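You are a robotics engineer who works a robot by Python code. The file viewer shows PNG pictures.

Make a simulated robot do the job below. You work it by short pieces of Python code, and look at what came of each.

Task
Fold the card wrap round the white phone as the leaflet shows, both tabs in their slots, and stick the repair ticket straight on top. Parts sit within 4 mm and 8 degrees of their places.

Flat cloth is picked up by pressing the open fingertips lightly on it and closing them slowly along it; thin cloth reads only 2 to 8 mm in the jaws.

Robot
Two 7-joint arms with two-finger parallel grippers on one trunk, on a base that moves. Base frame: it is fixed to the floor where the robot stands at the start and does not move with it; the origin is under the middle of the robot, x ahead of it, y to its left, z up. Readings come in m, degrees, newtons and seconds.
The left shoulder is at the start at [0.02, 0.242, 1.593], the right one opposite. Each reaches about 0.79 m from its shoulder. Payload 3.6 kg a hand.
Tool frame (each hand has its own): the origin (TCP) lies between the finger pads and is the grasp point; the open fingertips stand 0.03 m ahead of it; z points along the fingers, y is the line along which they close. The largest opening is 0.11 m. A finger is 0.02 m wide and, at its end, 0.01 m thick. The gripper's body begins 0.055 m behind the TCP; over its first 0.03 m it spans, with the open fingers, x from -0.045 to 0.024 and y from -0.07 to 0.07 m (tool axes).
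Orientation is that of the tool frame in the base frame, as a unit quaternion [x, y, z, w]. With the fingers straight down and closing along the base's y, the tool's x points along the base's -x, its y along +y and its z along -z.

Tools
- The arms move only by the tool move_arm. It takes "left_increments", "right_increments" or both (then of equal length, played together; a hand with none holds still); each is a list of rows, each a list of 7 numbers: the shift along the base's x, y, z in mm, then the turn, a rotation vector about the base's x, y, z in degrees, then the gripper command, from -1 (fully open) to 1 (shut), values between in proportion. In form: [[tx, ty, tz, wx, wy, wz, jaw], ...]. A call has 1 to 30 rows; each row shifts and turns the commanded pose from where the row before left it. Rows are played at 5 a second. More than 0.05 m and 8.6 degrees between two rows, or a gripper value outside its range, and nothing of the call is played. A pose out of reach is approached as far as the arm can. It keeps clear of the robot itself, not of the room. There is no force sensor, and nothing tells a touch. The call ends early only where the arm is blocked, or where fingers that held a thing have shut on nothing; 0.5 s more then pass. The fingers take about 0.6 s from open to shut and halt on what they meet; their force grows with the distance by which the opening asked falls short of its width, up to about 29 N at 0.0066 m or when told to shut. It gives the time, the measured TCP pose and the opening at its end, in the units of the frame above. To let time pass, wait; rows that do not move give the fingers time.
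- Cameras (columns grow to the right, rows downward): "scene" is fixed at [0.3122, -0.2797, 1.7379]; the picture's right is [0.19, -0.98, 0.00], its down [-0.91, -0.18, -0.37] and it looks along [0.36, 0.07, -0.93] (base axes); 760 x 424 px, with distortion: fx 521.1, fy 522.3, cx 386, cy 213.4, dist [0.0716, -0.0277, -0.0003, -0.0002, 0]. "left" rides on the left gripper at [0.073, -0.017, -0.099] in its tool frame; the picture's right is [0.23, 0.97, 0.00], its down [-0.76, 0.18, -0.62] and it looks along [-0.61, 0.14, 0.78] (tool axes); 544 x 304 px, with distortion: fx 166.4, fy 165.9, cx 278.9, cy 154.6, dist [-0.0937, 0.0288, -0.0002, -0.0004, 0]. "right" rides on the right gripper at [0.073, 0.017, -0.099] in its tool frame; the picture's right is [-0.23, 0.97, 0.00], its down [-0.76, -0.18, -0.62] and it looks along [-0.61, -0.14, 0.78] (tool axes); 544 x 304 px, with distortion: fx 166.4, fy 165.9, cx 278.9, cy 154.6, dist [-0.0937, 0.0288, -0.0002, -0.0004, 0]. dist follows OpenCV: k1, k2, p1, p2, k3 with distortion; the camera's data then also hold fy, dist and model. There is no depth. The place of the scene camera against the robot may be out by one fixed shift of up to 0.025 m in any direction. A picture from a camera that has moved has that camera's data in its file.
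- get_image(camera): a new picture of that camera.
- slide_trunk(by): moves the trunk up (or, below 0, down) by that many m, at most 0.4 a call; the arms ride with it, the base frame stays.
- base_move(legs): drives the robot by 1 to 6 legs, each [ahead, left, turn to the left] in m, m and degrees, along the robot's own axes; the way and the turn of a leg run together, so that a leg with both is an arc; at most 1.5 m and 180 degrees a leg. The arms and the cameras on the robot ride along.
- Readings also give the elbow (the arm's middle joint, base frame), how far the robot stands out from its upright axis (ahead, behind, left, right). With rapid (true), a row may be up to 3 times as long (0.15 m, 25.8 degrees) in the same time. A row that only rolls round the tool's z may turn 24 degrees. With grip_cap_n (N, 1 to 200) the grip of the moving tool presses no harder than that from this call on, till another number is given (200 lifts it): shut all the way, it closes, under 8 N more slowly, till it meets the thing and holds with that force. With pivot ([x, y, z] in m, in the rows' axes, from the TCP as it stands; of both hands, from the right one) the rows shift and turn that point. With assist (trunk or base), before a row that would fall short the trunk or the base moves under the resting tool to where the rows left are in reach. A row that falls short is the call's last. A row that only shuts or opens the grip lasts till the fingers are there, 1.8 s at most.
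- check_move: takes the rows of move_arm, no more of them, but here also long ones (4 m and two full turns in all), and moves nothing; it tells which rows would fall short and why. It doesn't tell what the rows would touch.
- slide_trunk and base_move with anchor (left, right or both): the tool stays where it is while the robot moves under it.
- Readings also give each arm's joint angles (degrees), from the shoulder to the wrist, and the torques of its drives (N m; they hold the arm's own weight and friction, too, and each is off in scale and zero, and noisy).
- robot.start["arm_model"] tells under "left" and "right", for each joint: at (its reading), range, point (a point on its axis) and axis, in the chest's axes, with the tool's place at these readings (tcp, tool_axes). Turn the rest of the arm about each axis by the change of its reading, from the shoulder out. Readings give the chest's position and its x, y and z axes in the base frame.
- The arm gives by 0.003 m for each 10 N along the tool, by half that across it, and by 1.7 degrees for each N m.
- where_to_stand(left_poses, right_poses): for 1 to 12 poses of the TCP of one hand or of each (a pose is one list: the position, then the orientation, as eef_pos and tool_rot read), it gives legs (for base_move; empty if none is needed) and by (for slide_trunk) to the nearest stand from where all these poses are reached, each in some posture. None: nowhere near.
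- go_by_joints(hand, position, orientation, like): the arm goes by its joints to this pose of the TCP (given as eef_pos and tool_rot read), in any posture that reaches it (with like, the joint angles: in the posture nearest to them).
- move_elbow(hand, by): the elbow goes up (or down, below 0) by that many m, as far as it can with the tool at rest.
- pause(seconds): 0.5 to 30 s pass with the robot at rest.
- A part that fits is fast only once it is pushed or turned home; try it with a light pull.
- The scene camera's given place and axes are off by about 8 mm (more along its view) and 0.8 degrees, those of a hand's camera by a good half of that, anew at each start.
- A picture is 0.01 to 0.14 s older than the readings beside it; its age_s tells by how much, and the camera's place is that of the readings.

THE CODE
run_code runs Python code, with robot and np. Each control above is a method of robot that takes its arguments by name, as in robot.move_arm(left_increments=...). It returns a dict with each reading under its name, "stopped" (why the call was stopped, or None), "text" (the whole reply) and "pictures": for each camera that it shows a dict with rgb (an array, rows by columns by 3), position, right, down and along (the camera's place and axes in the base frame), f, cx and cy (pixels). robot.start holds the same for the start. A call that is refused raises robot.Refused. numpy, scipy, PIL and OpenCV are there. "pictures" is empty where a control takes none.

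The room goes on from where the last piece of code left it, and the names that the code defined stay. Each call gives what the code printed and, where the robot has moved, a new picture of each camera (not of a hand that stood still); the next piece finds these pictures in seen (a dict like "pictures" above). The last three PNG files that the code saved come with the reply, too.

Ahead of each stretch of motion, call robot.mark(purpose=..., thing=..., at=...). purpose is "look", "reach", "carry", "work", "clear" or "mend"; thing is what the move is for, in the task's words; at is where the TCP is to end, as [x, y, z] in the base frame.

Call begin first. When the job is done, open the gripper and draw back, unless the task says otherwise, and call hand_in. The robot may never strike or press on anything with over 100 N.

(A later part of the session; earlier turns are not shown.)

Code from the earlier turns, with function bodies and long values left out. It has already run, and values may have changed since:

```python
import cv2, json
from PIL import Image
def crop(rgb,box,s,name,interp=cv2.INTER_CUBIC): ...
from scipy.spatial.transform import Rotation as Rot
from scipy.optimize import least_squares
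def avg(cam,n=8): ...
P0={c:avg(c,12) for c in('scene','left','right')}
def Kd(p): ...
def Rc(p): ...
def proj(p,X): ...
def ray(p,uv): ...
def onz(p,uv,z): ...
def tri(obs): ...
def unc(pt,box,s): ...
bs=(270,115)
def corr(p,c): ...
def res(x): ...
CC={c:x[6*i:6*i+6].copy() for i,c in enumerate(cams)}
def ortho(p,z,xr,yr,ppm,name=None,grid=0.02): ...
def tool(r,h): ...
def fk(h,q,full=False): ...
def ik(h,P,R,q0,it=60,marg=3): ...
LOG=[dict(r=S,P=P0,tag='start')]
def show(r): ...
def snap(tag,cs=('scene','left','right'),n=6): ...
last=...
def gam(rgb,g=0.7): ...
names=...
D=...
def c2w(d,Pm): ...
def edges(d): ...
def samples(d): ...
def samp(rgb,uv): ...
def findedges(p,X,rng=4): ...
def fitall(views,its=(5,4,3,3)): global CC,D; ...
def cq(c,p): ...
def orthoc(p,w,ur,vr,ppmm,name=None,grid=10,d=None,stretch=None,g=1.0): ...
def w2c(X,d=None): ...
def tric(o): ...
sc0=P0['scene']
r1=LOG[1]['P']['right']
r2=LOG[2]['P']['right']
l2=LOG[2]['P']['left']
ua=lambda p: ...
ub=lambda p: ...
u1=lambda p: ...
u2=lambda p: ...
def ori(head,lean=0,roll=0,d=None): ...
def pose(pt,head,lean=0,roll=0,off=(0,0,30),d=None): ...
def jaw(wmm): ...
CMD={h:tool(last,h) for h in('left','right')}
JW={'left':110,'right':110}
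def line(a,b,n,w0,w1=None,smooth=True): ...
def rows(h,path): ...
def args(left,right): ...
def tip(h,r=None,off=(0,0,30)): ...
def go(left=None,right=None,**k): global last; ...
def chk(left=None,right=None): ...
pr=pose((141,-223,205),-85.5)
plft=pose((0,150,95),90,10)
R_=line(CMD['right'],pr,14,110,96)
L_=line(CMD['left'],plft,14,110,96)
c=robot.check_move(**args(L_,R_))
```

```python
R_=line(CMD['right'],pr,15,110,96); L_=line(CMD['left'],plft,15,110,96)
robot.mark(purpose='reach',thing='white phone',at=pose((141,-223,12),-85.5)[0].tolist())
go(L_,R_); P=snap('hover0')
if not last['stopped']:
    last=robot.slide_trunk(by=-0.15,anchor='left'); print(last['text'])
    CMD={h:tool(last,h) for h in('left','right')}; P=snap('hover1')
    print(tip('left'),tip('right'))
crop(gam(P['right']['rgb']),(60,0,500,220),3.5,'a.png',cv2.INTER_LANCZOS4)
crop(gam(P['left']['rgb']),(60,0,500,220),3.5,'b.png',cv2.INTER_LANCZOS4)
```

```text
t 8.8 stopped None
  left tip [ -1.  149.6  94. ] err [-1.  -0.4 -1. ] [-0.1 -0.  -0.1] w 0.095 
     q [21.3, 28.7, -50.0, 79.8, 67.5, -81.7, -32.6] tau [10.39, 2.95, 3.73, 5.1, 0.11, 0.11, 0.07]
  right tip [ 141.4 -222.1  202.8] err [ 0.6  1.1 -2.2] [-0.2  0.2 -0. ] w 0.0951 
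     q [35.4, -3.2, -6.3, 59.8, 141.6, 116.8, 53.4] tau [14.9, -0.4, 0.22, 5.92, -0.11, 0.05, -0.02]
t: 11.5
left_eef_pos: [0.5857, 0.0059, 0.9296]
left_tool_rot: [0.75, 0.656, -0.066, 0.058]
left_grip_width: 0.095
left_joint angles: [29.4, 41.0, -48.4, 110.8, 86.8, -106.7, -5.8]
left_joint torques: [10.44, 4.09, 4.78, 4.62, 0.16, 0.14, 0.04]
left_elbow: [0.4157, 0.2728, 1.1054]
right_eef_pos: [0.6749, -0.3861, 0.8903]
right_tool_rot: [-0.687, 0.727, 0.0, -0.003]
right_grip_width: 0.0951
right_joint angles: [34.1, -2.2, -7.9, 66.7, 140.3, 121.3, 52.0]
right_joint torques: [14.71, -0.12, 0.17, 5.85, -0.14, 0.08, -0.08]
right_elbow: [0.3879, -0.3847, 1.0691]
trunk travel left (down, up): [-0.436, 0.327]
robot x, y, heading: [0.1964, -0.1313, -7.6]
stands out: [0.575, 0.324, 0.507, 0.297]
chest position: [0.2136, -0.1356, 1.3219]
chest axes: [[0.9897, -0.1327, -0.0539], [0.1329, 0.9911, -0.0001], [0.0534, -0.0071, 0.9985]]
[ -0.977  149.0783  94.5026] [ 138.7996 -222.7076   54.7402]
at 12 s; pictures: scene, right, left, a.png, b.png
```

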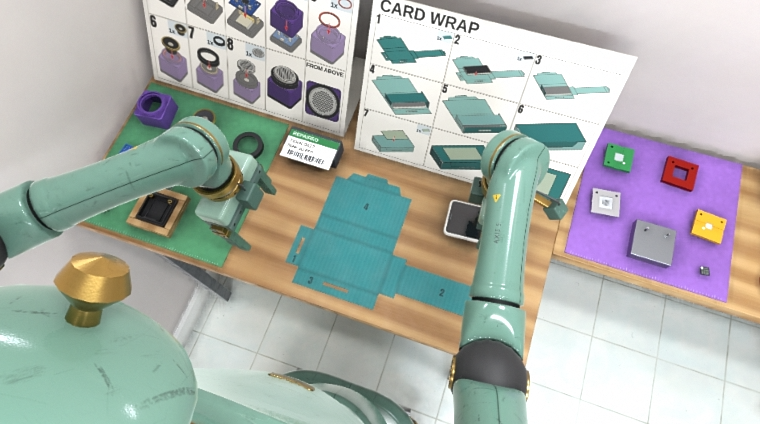

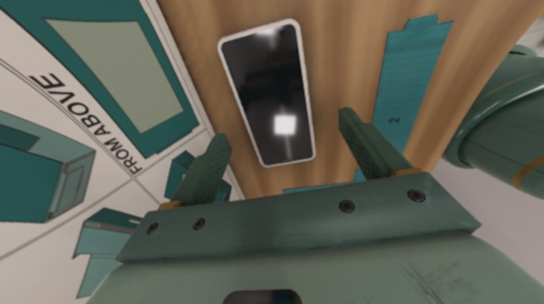

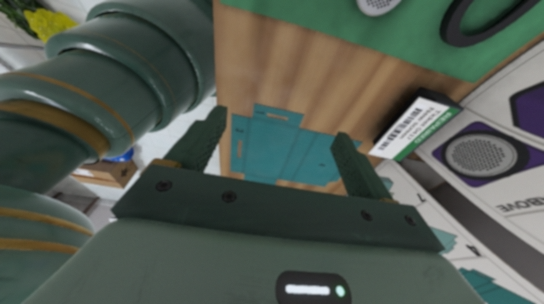

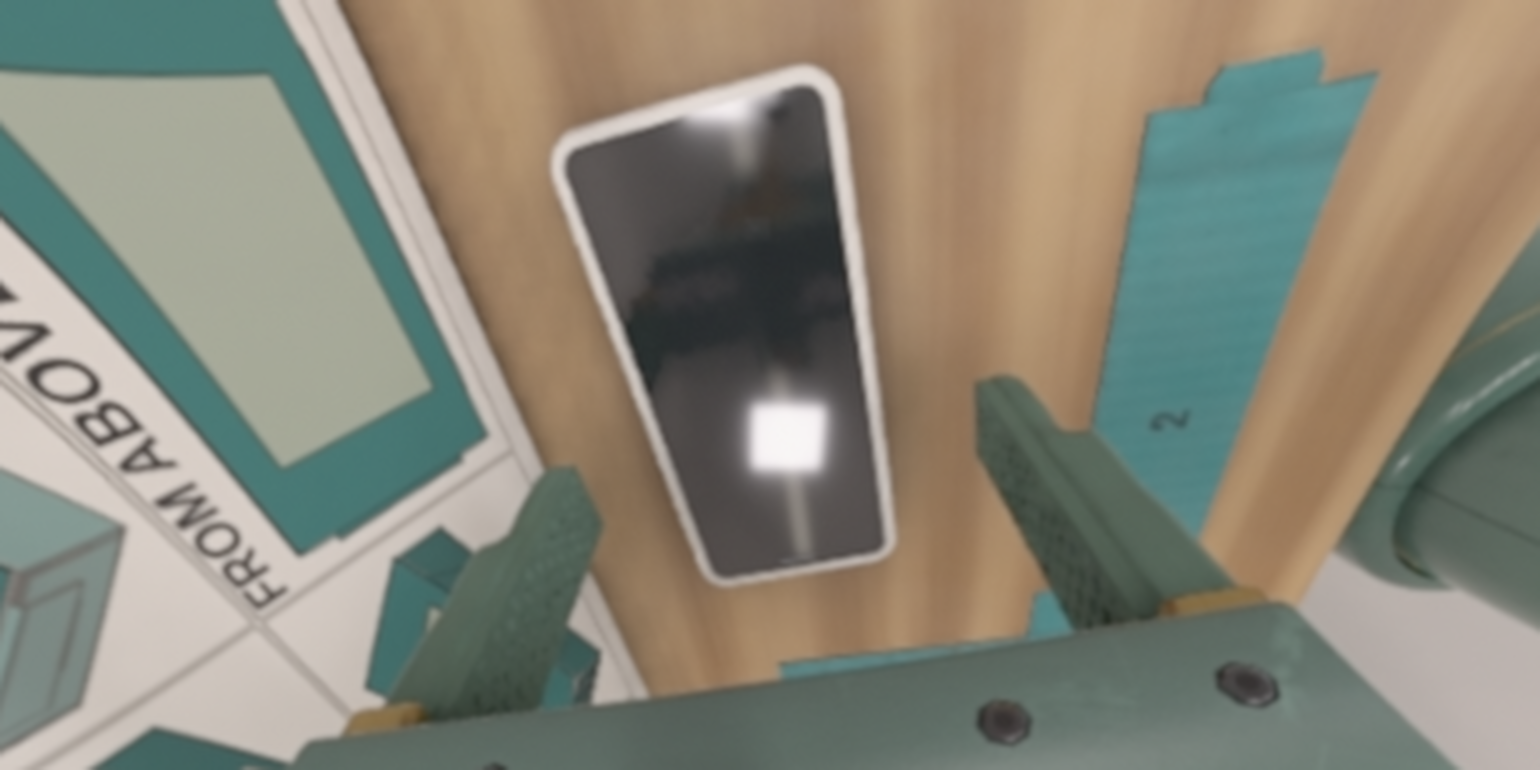

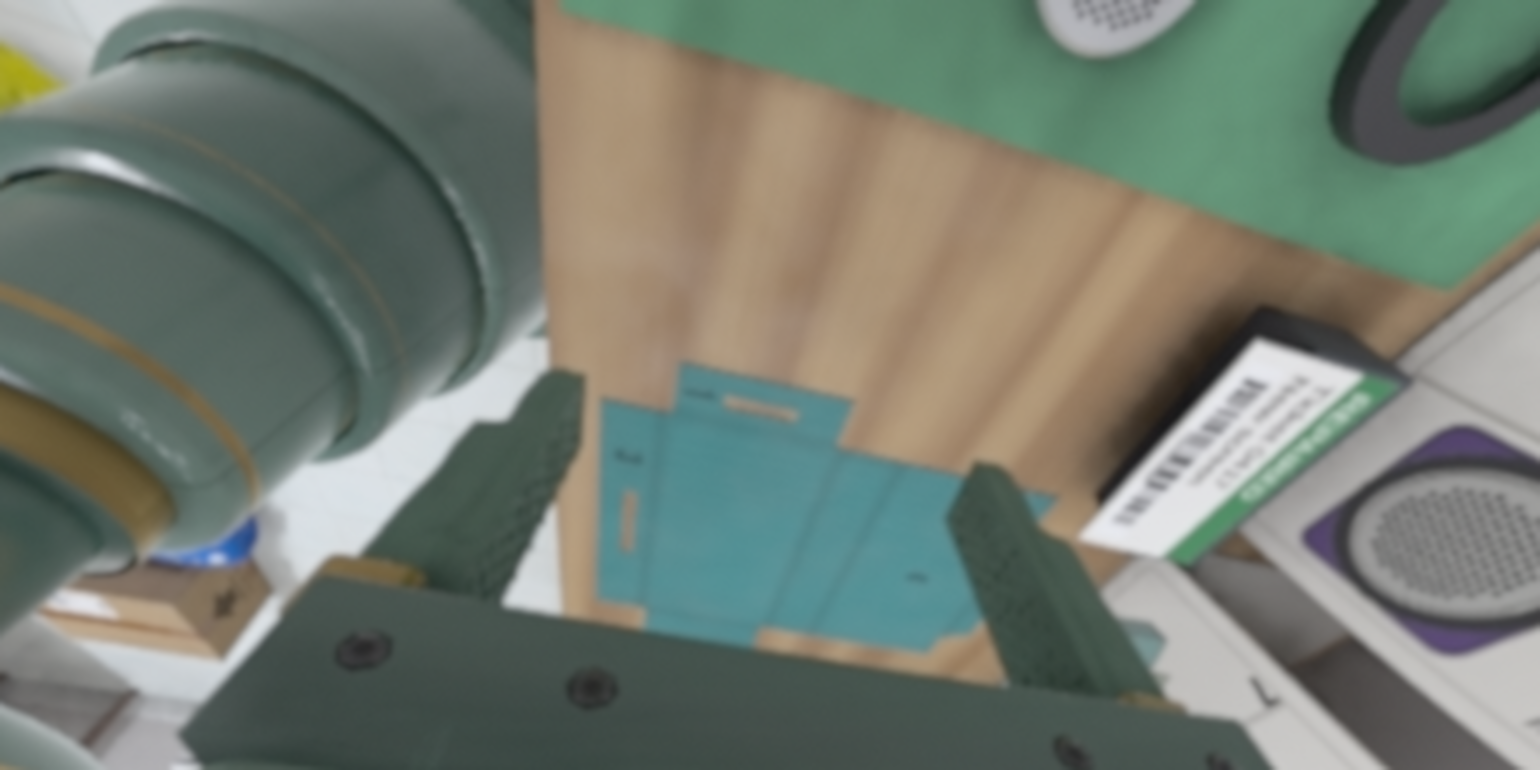

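```python
views=[('scene',P0['scene'])]+[(c,L['P'][c]) for L in LOG for c in('left','right')]
fitall(views,(5,3,3))
r3=LOG[3]['P']['right']; r4=LOG[4]['P']['right']
crop(np.rot90(gam(r3['rgb']),-1),(0,0,304,260),5,'a.png',cv2.INTER_LANCZOS4)
crop(np.rot90(gam(r4['rgb']),-1),(0,0,230,170),6,'b.png',cv2.INTER_LANCZOS4)
crop((r4['rgb']-30)*2,(378,5,465,70),14,'c.png',cv2.INTER_LANCZOS4)
```

```text
[188, 73, 126, 158, 139, 115, 119, 50, 115, 52, 43] 0.190738895804849
[189, 69, 128, 166, 145, 118, 120, 92, 120, 88, 38] 0.12217267129551793
[189, 69, 127, 165, 147, 119, 120, 91, 118, 88, 35] 0.1202845803753758
[[ 2.9 -7.4 16.7  6.6 10.5  6.3]
 [-2.7  2.4  3.9 -2.5  1.6  7.4]
 [ 2.3 -0.6  6.3 -2.7  8.9  5.6]] [[2.9 2.3 2.8 2.2 3.  1.6]
 [0.5 1.7 1.9 1.1 1.3 1.2]
 [0.5 1.5 2.  1.  1.1 1.3]] [-0.0981 -0.0721 -0.0774]
{'x': (569.5, 0.3), 'y': (-147.2, 0.3), 'yaw': (-7.6, 0.1), 'z': (800.5, 2.4), 'hv': (77.3, 0.2), 'u3': (-69.2, 0.1), 'v1': (103.9, 0.2), 'w1': (37.2, 0.1), 'v2': (-105.7, 0.2), 'w2': (37.5, 0.1), 'ws': (27.8, 0.1), 'vl2': (-278.1, 0.4), 'tv2': (-285.0, 0.4), 'th2': (1.0, 0.3), 'u4': (154.8, 0.3), 'ul4': (170.5, 0.3), 'lw4': (50.8, 0.2), 'tu4': (178.3, 0.4), 'th4': (0.1, 0.5), 'h1': (-0.1, 0.1), 'h3': (-0.0, 0.2), 'hs': (0.7, 0.2), 'h4': (-0.5, 0.2)}
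at 12 s; pictures: a.png, b.png, c.png
```

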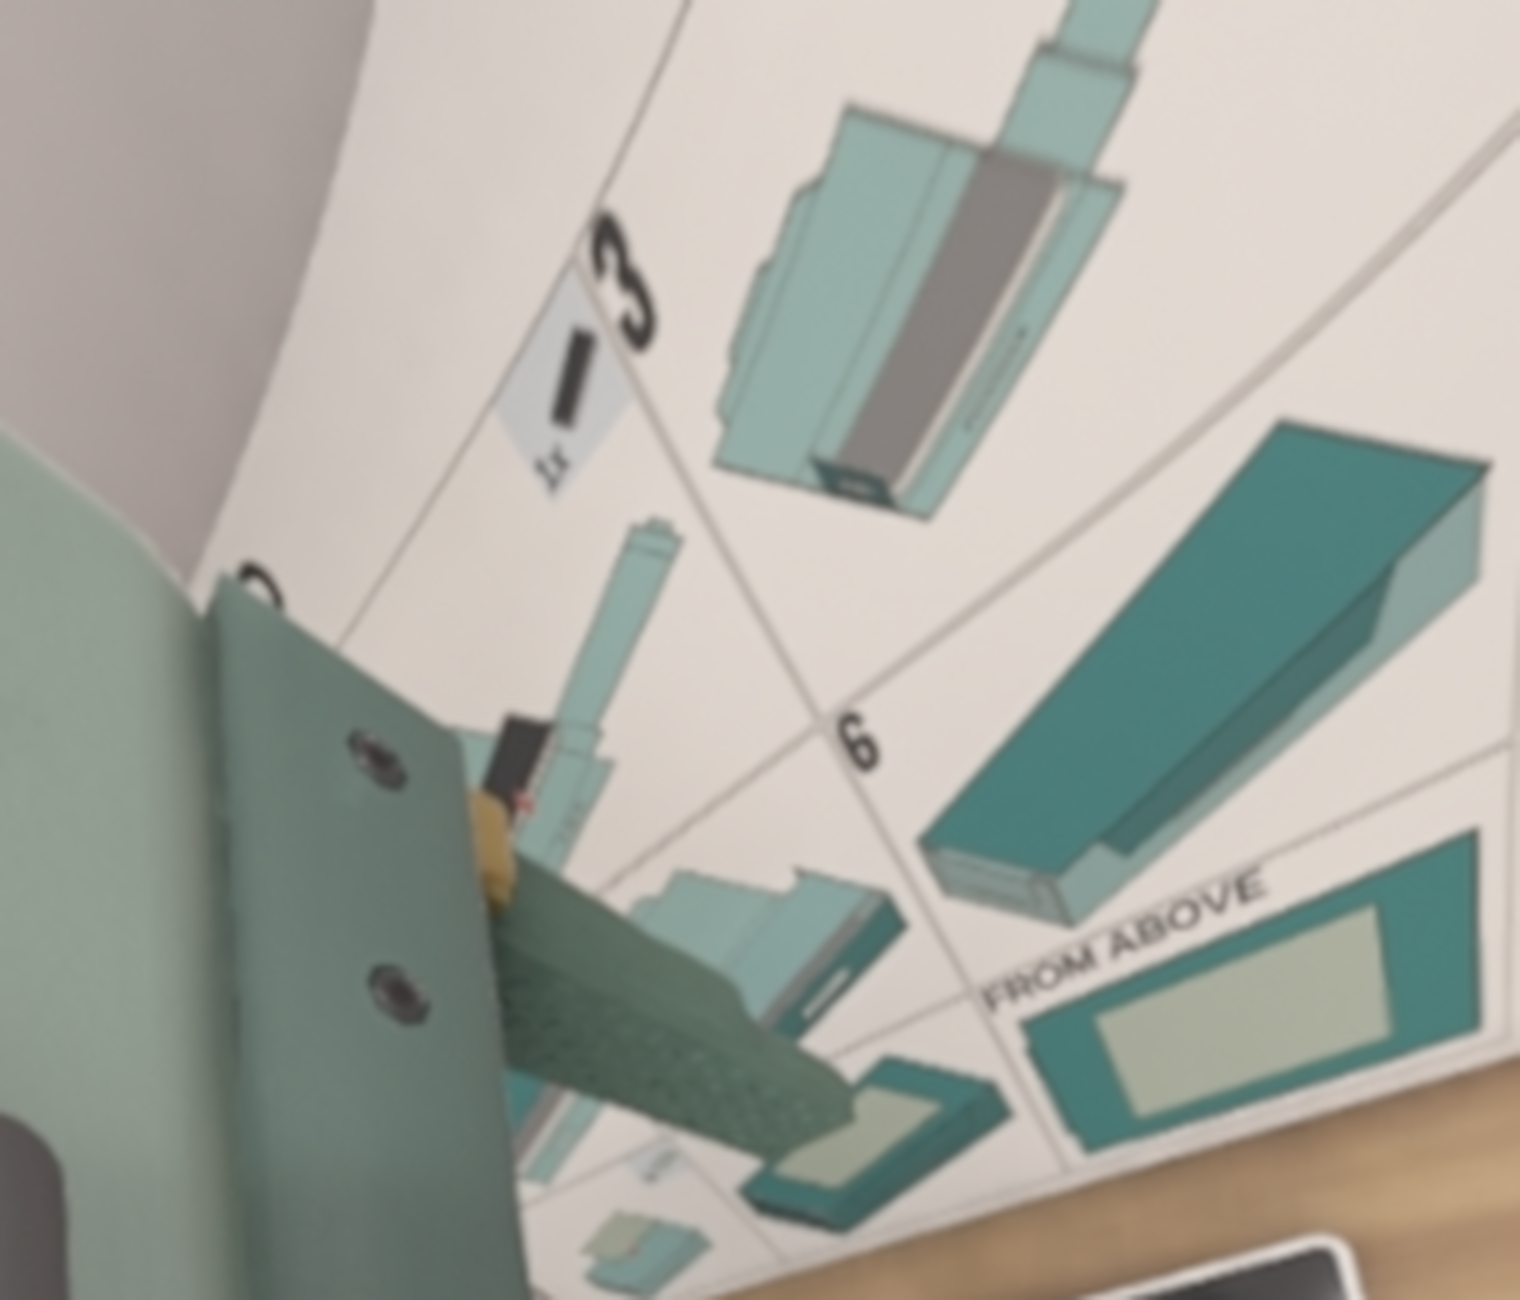

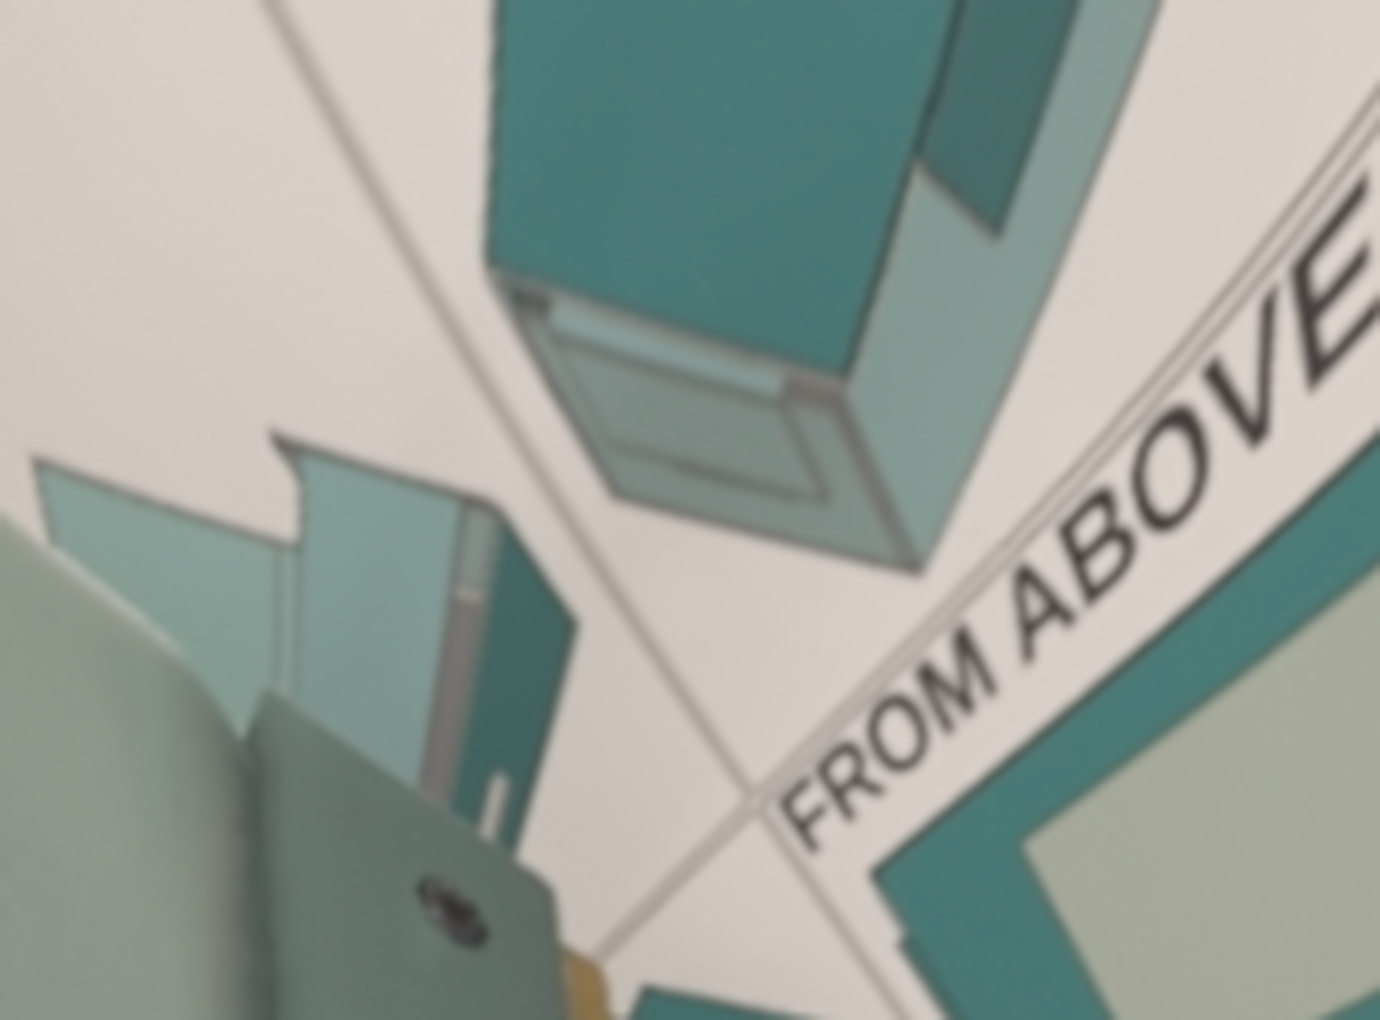

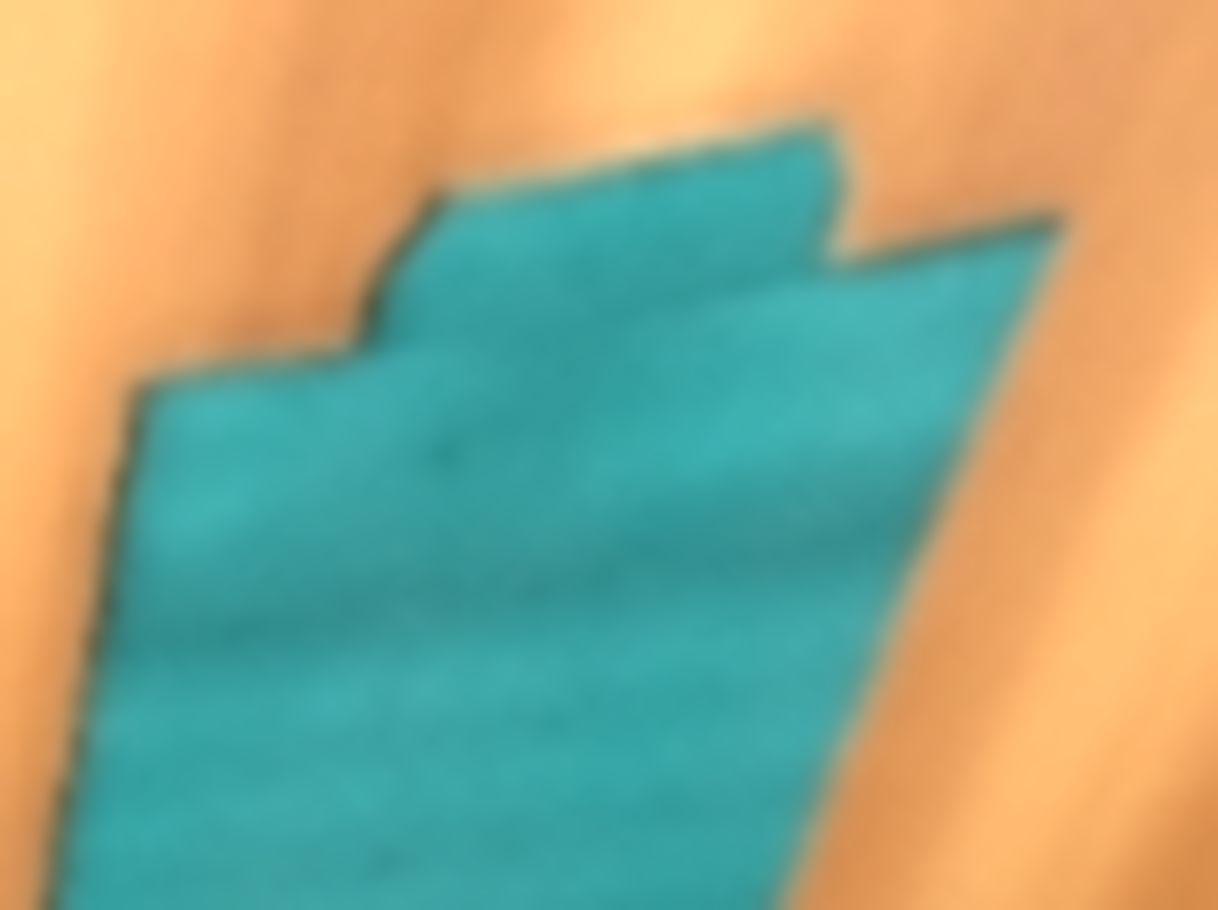

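```python
def rect_samples(c,hu,hv,w,mu=10,mv=10,step=6):
    Pm=[]
    for s in(1,-1):
        for v in np.arange(-hv+mv,hv-mv+.1,step): Pm.append([[s,0,0,v],[s,0,0,v+.5],[s,0,.5*s,v]])
        for u in np.arange(-hu+mu,hu-mu+.1,step): Pm.append([[0,s,u,0],[0,s,u+.5,0],[0,s,u,.5*s]])
    return np.array(Pm,float)
def rect_pts(x,Sm,d=None):
    u,v,yaw,w,hu,hv=x[:6]
    L=np.stack([Sm[...,0]*hu+Sm[...,2],Sm[...,1]*hv+Sm[...,3],0*Sm[...,0]],-1)@Rot.from_euler('z',yaw,degrees=True).as_matrix().T+[u,v,w]
    return c2w(d or D,L)
def gradedges(p,X,fun,rng=3,thr=15):
    uv=proj(p,X); out=[]; H,W=p['rgb'].shape[:2]
    for i,(a,b,c) in enumerate(uv):
        if not(5<a[0]<W-5 and 5<a[1]<H-5): continue
        t=(b-a)/np.linalg.norm(b-a); n=np.array([-t[1],t[0]]); n*=np.sign(n@(c-a))
        ss=np.arange(-rng-1,rng+1.01,.125); f=fun(samp(p['rgb'],a+ss[:,None]*n)); g=f[12:]-f[:-12]; s2=ss[6:-6]
        k=np.argmax(g)
        if g[k]<thr or k in(0,len(g)-1): continue
        wv=np.clip(g-0.6*g[k],0,None)*(abs(s2-s2[k])<1.5); out.append((i,*(a+(wv@s2/wv.sum())*n),*n))
    return np.array(out)
def fitrect(x0,vs,fun,rngs=(4,2.5),thr=30,prior=None,mu=10,mv=10,sel=None):
    x=np.array(x0,float); Sm=rect_samples(None,x[4],x[5],0,mu,mv)
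    if sel is not None: Sm=Sm[sel(Sm[:,0])]
    prior=np.array(prior if prior is not None else [50]*6,float)
    for rng in rngs:
        M=[gradedges(p,rect_pts(x,Sm),fun,rng,thr) for p in vs]
        def rs(y):
            X=rect_pts(y,Sm[:,0]); return np.concatenate([((proj(p,X[m[:,0].astype(int)])-m[:,1:3])*m[:,3:5]).sum(1)/.2 for p,m in zip(vs,M) if len(m)]+[(y-x0)/prior])
        s=least_squares(rs,x,loss='cauchy',f_scale=2); x=s.x
    print([len(m) for m in M],'med',np.median(abs(s.fun)).round(2)*.2,x.round(2)); return x
lum=lambda c:c.mean(-1)
PH=fitrect([141,-225,4.5,22,31,68],[cq('right',r4),cq('right',r3),cq('scene',sc0),cq('right',r1),cq('right',P0['right'])],lum)
PO=fitrect(np.r_[PH[:4],PH[4]+3.5,PH[5]+3.5],[cq('right',r4)],lambda c:-c[...,2],rngs=(2,2),prior=[9,9,9,.01,9,9],mu=14,mv=14)
orthoc(cq('right',r4),PH[3],(90,195),(-310,-140),7,'a.png');
```

```text
[54, 47, 56, 40, 56] med 0.258 [ 140.41 -224.6     3.84   23.13   30.52   68.75]
[54] med 0.094 [ 139.16 -224.63    3.7    23.13   35.12   72.85]
at 12 s; pictures: a.png
```

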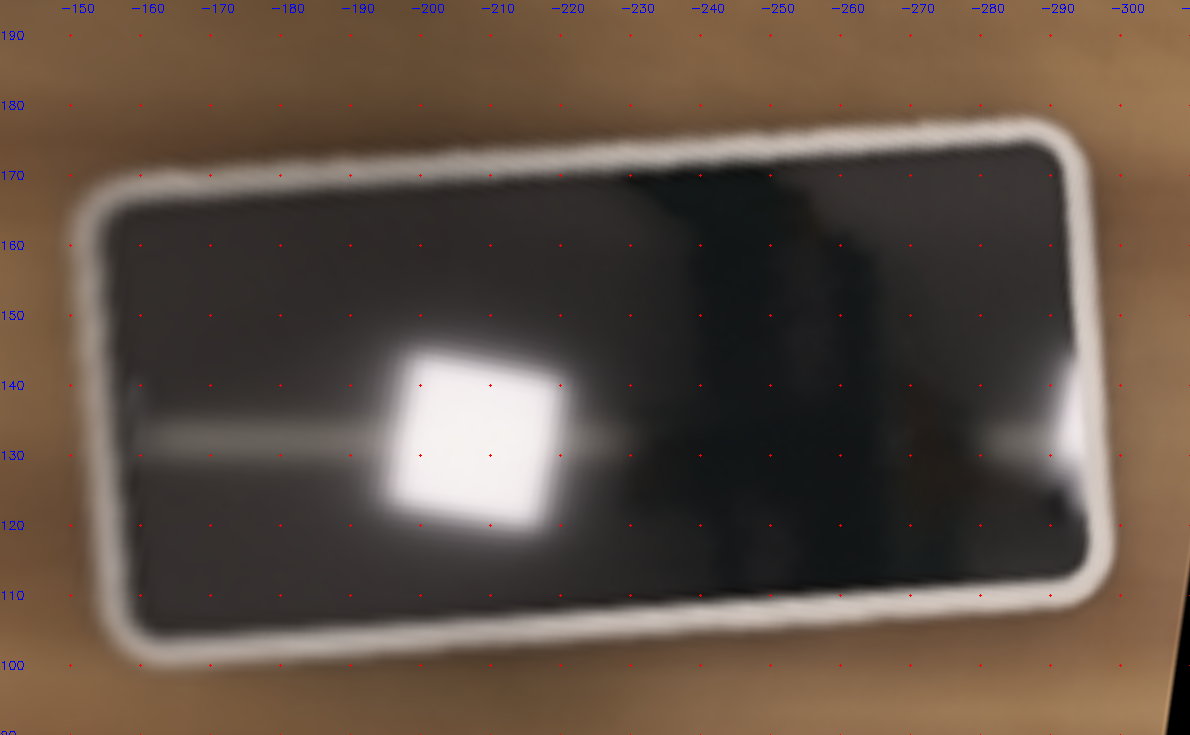

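```python
pg=pose((139.5,-224.6,15),-86.3)
robot.mark(purpose='reach',thing='white phone',at=pg[0].tolist())
go(right=line(CMD['right'],pg,6,96,82)+[pg+(0,)],grip_cap_n=18)
P=snap('phone grip',('right','scene'))
crop(gam(P['right']['rgb']),(120,0,460,220),4,'a.png',cv2.INTER_LANCZOS4)
```

```text
t 13.9 stopped None
  right tip [ 141.4 -224.7   13.7] err [ 1.9 -0.1 -1.3] [-0.1  0.1  0.2] w 0.0705 
     q [35.2, -5.2, -1.8, 55.4, 142.9, 106.4, 56.7] tau [15.15, -0.85, -0.27, 5.2, -0.09, 0.0, -0.06]
at 14 s; pictures: scene, right, a.png
```

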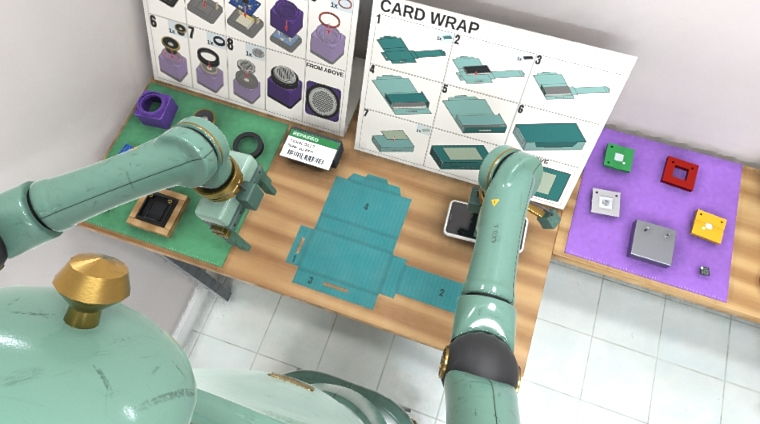

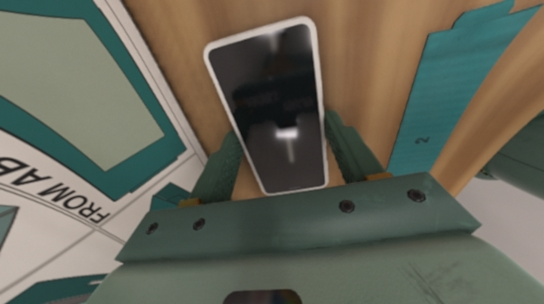

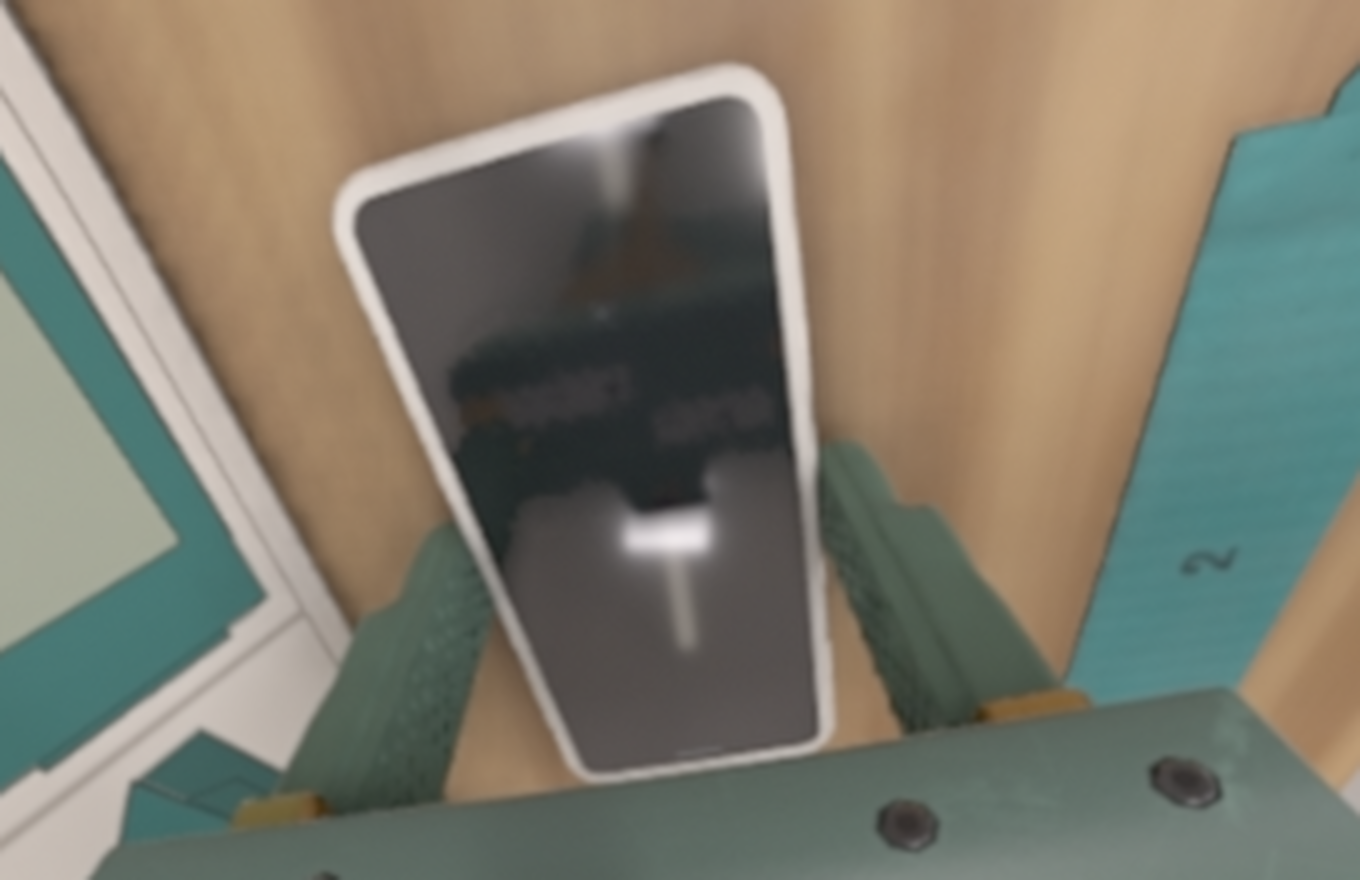

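```python
def dv(v,d=None): return c2w(d or D,v)-c2w(d or D,[0,0,0])
CMD['right']=(CMD['right'][0]+dv([1.9,-0.1,0]),CMD['right'][1]); CMD['left']=plft
from scipy.interpolate import PchipInterpolator
def spline(keys,off=(0,0,30),d=None):
    # keys: (row, u,v,w, head, lean, roll, width)
    K=np.array(keys,float); f=PchipInterpolator(K[:,0],K[:,1:]); out=[]
    for i in range(1,int(K[-1,0])+1):
        k=f(i); out.append(pose(k[:3],k[3],k[4],k[5],off,d)+(k[6],))
    return out
robot.mark(purpose='carry',thing='white phone',at=pose((0.7,0,0),-90)[0].tolist())
go(right=spline([(0,141.4,-224.7,15,-86.3,0,0,0),(2,139,-222,34,-86.4,0,0,0),(7,75,-120,50,-88,0,0,0),(11,8,-12,30,-89.8,0,0,0),(13,0.7,0,16,-90,0,0,0)]))
P=snap('phone over')
crop(gam(P['right']['rgb']),(120,0,460,220),4,'a.png',cv2.INTER_LANCZOS4)
crop(gam(P['left']['rgb']),(210,90,360,200),9,'b.png',cv2.INTER_LANCZOS4)
```

```text
t 15.3 stopped stopped in row 5 (right hand): the held thing left the tool; the commanded pose is now the measured one
t: 15.3
left_eef_pos: [0.5867, 0.0055, 0.9279]
left_tool_rot: [0.75, 0.656, -0.066, 0.057]
left_grip_width: 0.095
left_joint angles: [29.3, 40.9, -48.4, 110.6, 86.7, -106.6, -6.0]
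left_joint torques: [10.04, 4.07, 4.76, 4.57, 0.08, 0.16, 0.03]
left_elbow: [0.4147, 0.2708, 1.1049]
right_eef_pos: [0.663, -0.356, 0.8713]
right_tool_rot: [-0.68, 0.733, -0.001, 0.002]
right_grip_width: 0.0466
right_joint angles: [30.5, -5.5, -8.2, 68.2, 139.3, 118.1, 56.4]
right_joint torques: [13.19, -2.27, -0.29, 5.86, -0.12, -0.02, -0.03]
right_elbow: [0.3715, -0.3634, 1.0603]
right joints allow a turn about the tool's z of: [50.0, -240.0]
trunk travel left (down, up): [-0.437, 0.327]
robot x, y, heading: [0.1964, -0.1313, -7.6]
stands out: [0.552, 0.324, 0.506, 0.3]
chest position: [0.2137, -0.1359, 1.3224]
chest axes: [[0.9897, -0.1327, -0.0538], [0.1329, 0.9911, 0.0002], [0.0533, -0.0073, 0.9986]]
stopped in row 5 (right hand): the held thing left the tool; the commanded pose is now the measured one
  right tip [ 120.3 -194.6   40.8] err [ 119.5 -194.6   24.8] [ 0.1 -0.2  3.3] w 0.0466 
     q [30.5, -5.5, -8.2, 68.2, 139.3, 118.1, 56.4] tau [13.19, -2.27, -0.29, 5.86, -0.12, -0.02, -0.03]
at 17 s; pictures: scene, right, a.png, b.png
```

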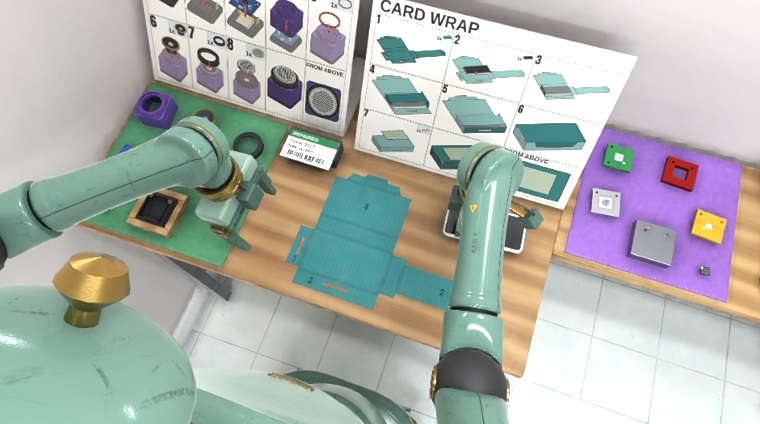

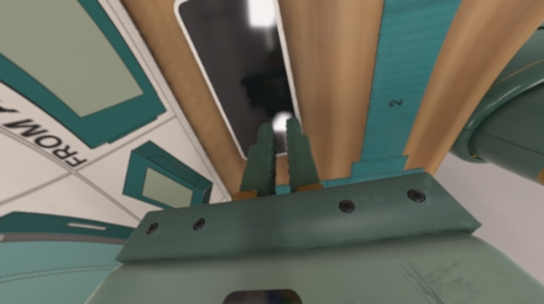

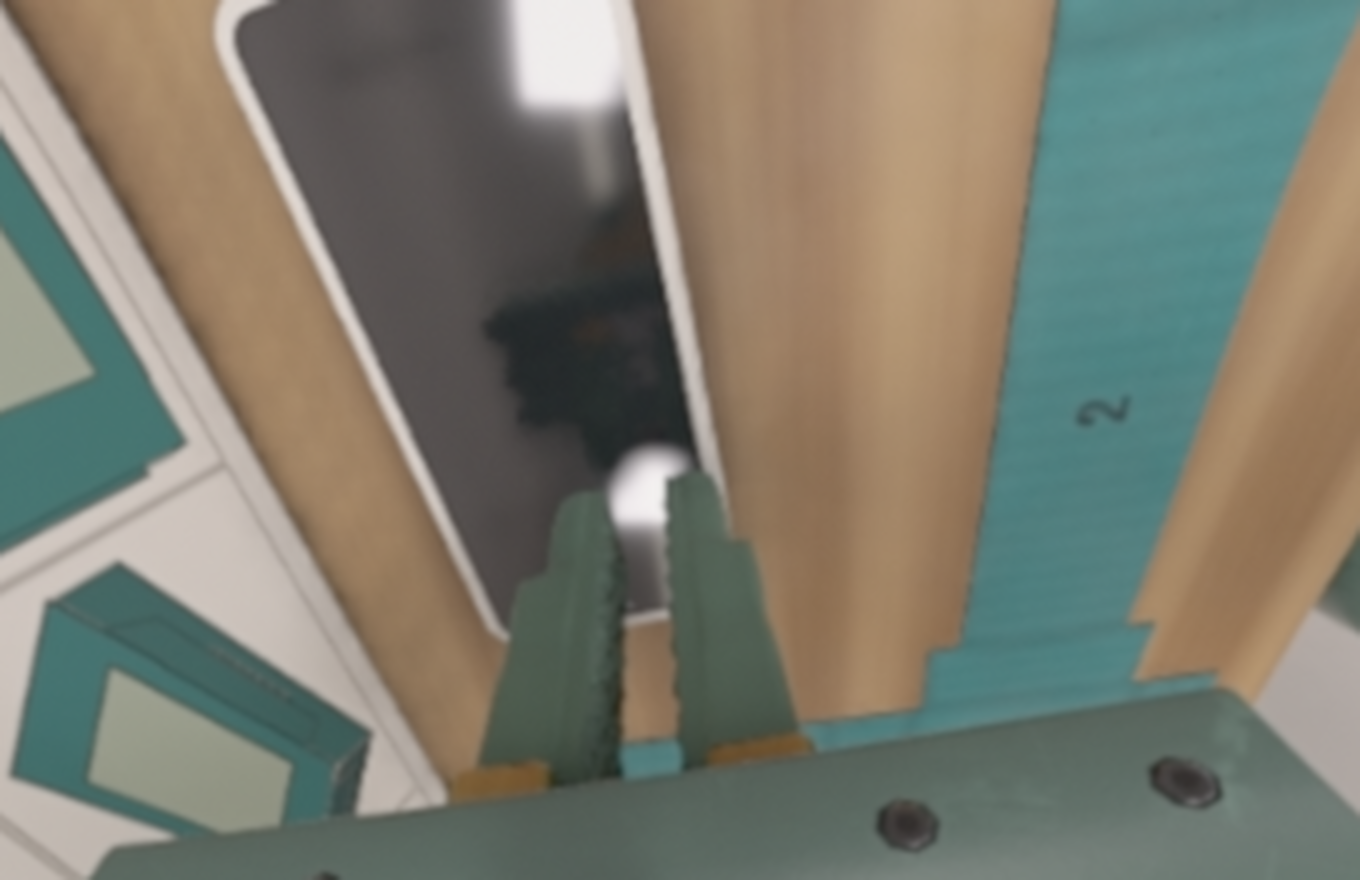

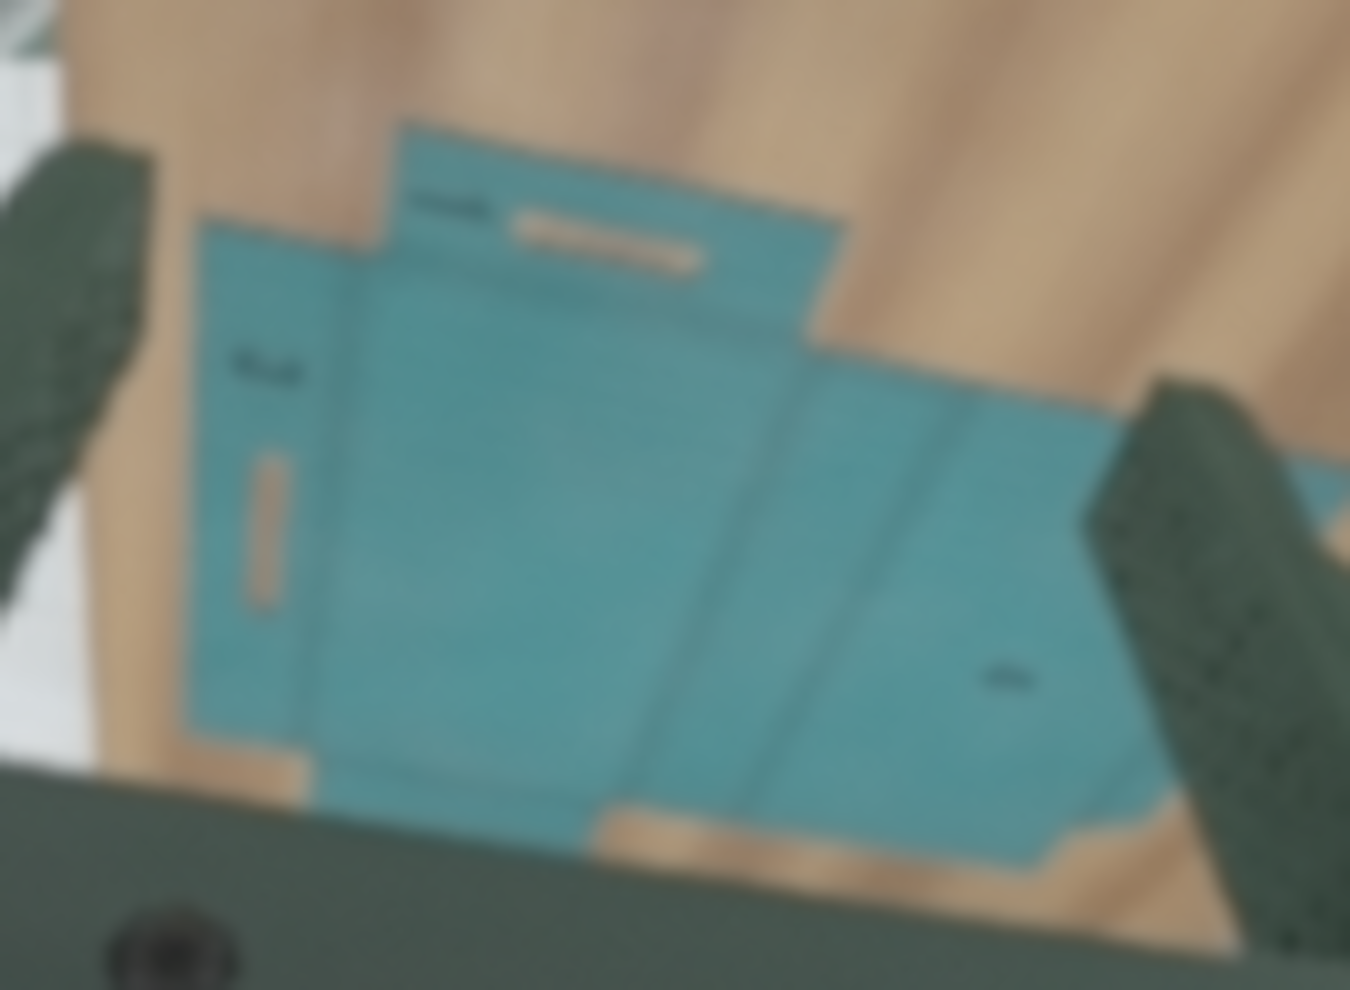

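```python
r5=LOG[5]['P']['right']; r6=LOG[6]['P']['right']
a5=fitrect(PH,[cq('right',r5)],lum,rngs=(5,3,2),prior=[9,9,9,9,9,9])
a45=fitrect(PH,[cq('right',r4),cq('right',r3)],lum,rngs=(3,2))
a4=fitrect(PH,[cq('right',r4)],lum,rngs=(3,2),prior=[9,9,9,.01,9,9])
a5=fitrect(a4,[cq('right',r5)],lum,rngs=(5,3,2),prior=[9,9,9,9,.01,.01])
a6=fitrect(a4,[cq('right',r6)],lum,rngs=(6,3,2),prior=[9,9,9,9,.01,.01])
a7=fitrect(a4,[cq('scene',LOG[6]['P']['scene'])],lum,rngs=(3,2),prior=[9,9,9,.01,9,9])
a8=fitrect(a4,[cq('scene',sc0)],lum,rngs=(3,2),prior=[9,9,9,.01,9,9])
def overlay(p,box,s,polys,name,g=0.7):
    x0,y0,x1,y1=box
    im=np.clip(cv2.resize(gam(p['rgb'][y0:y1,x0:x1],g),None,fx=s,fy=s,interpolation=cv2.INTER_LANCZOS4),0,255).astype(np.uint8)
    for X,col in polys:
        X=np.asarray(X); XX=np.concatenate([np.linspace(a,b,8) for a,b in zip(X[:-1],X[1:])])
        uv=(proj(p,XX)-[x0,y0]+.5)*s-.5
        cv2.polylines(im,[np.round(uv*8).astype(np.int32)],False,col,1,cv2.LINE_AA,3)
    Image.fromarray(im).save(name)
def fingers(r,h,w=None):
    p,R=tool(r,h); w=(w if w is not None else r[h+'_grip_width']*1000)/2; out=[]
    for s in(1,-1):
        out.append((p+np.array([[10,s*w,0],[10,s*w,30],[-10,s*w,30],[-10,s*w,0]])/1000@R.T,(255,255,0)))
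        out.append((p+np.array([[10,s*w,30],[10,s*(w+10),30],[10,s*(w+10),10]])/1000@R.T,(255,255,0)))
    return out
def rectpoly(x,dw=0,e=0): return rect_pts(np.array(x[:6])+[0,0,0,dw,e,e],np.array([[1,1,0,0],[1,-1,0,0],[-1,-1,0,0],[-1,1,0,0],[1,1,0,0]],float))
overlay(cq('right',r5),(190,80,380,205),8,fingers(LOG[5]['r'],'right')+[(rectpoly(a5,0,3.7),(255,0,0))],'a.png')
crop(gam(l2['rgb']),(100,150,135,185),24,'b.png',cv2.INTER_LANCZOS4)
crop(gam(P0['left']['rgb']),(85,152,130,190),20,'c.png',cv2.INTER_LANCZOS4)
```

```text
[53] med 0.05600000000000001 [ 138.46 -224.86    3.76   23.22   31.57   68.98]
[44, 45] med 0.074 [ 140.96 -222.38    3.9    17.35   31.43   71.34]
[52] med 0.057999999999999996 [ 139.27 -224.92    3.88   23.13   31.43   68.88]
[55] med 0.074 [ 138.41 -225.      3.76   23.59   31.43   68.88]
[35] med 0.05 [ 138.17 -225.85    3.75   24.8    31.43   68.88]
[23] med 0.07800000000000001 [ 138.25 -222.62    5.16   23.13   31.28   69.18]
[56] med 0.06999999999999999 [ 140.75 -224.22    4.01   23.13   31.02   68.95]
at 17 s; pictures: a.png, b.png, c.png
```

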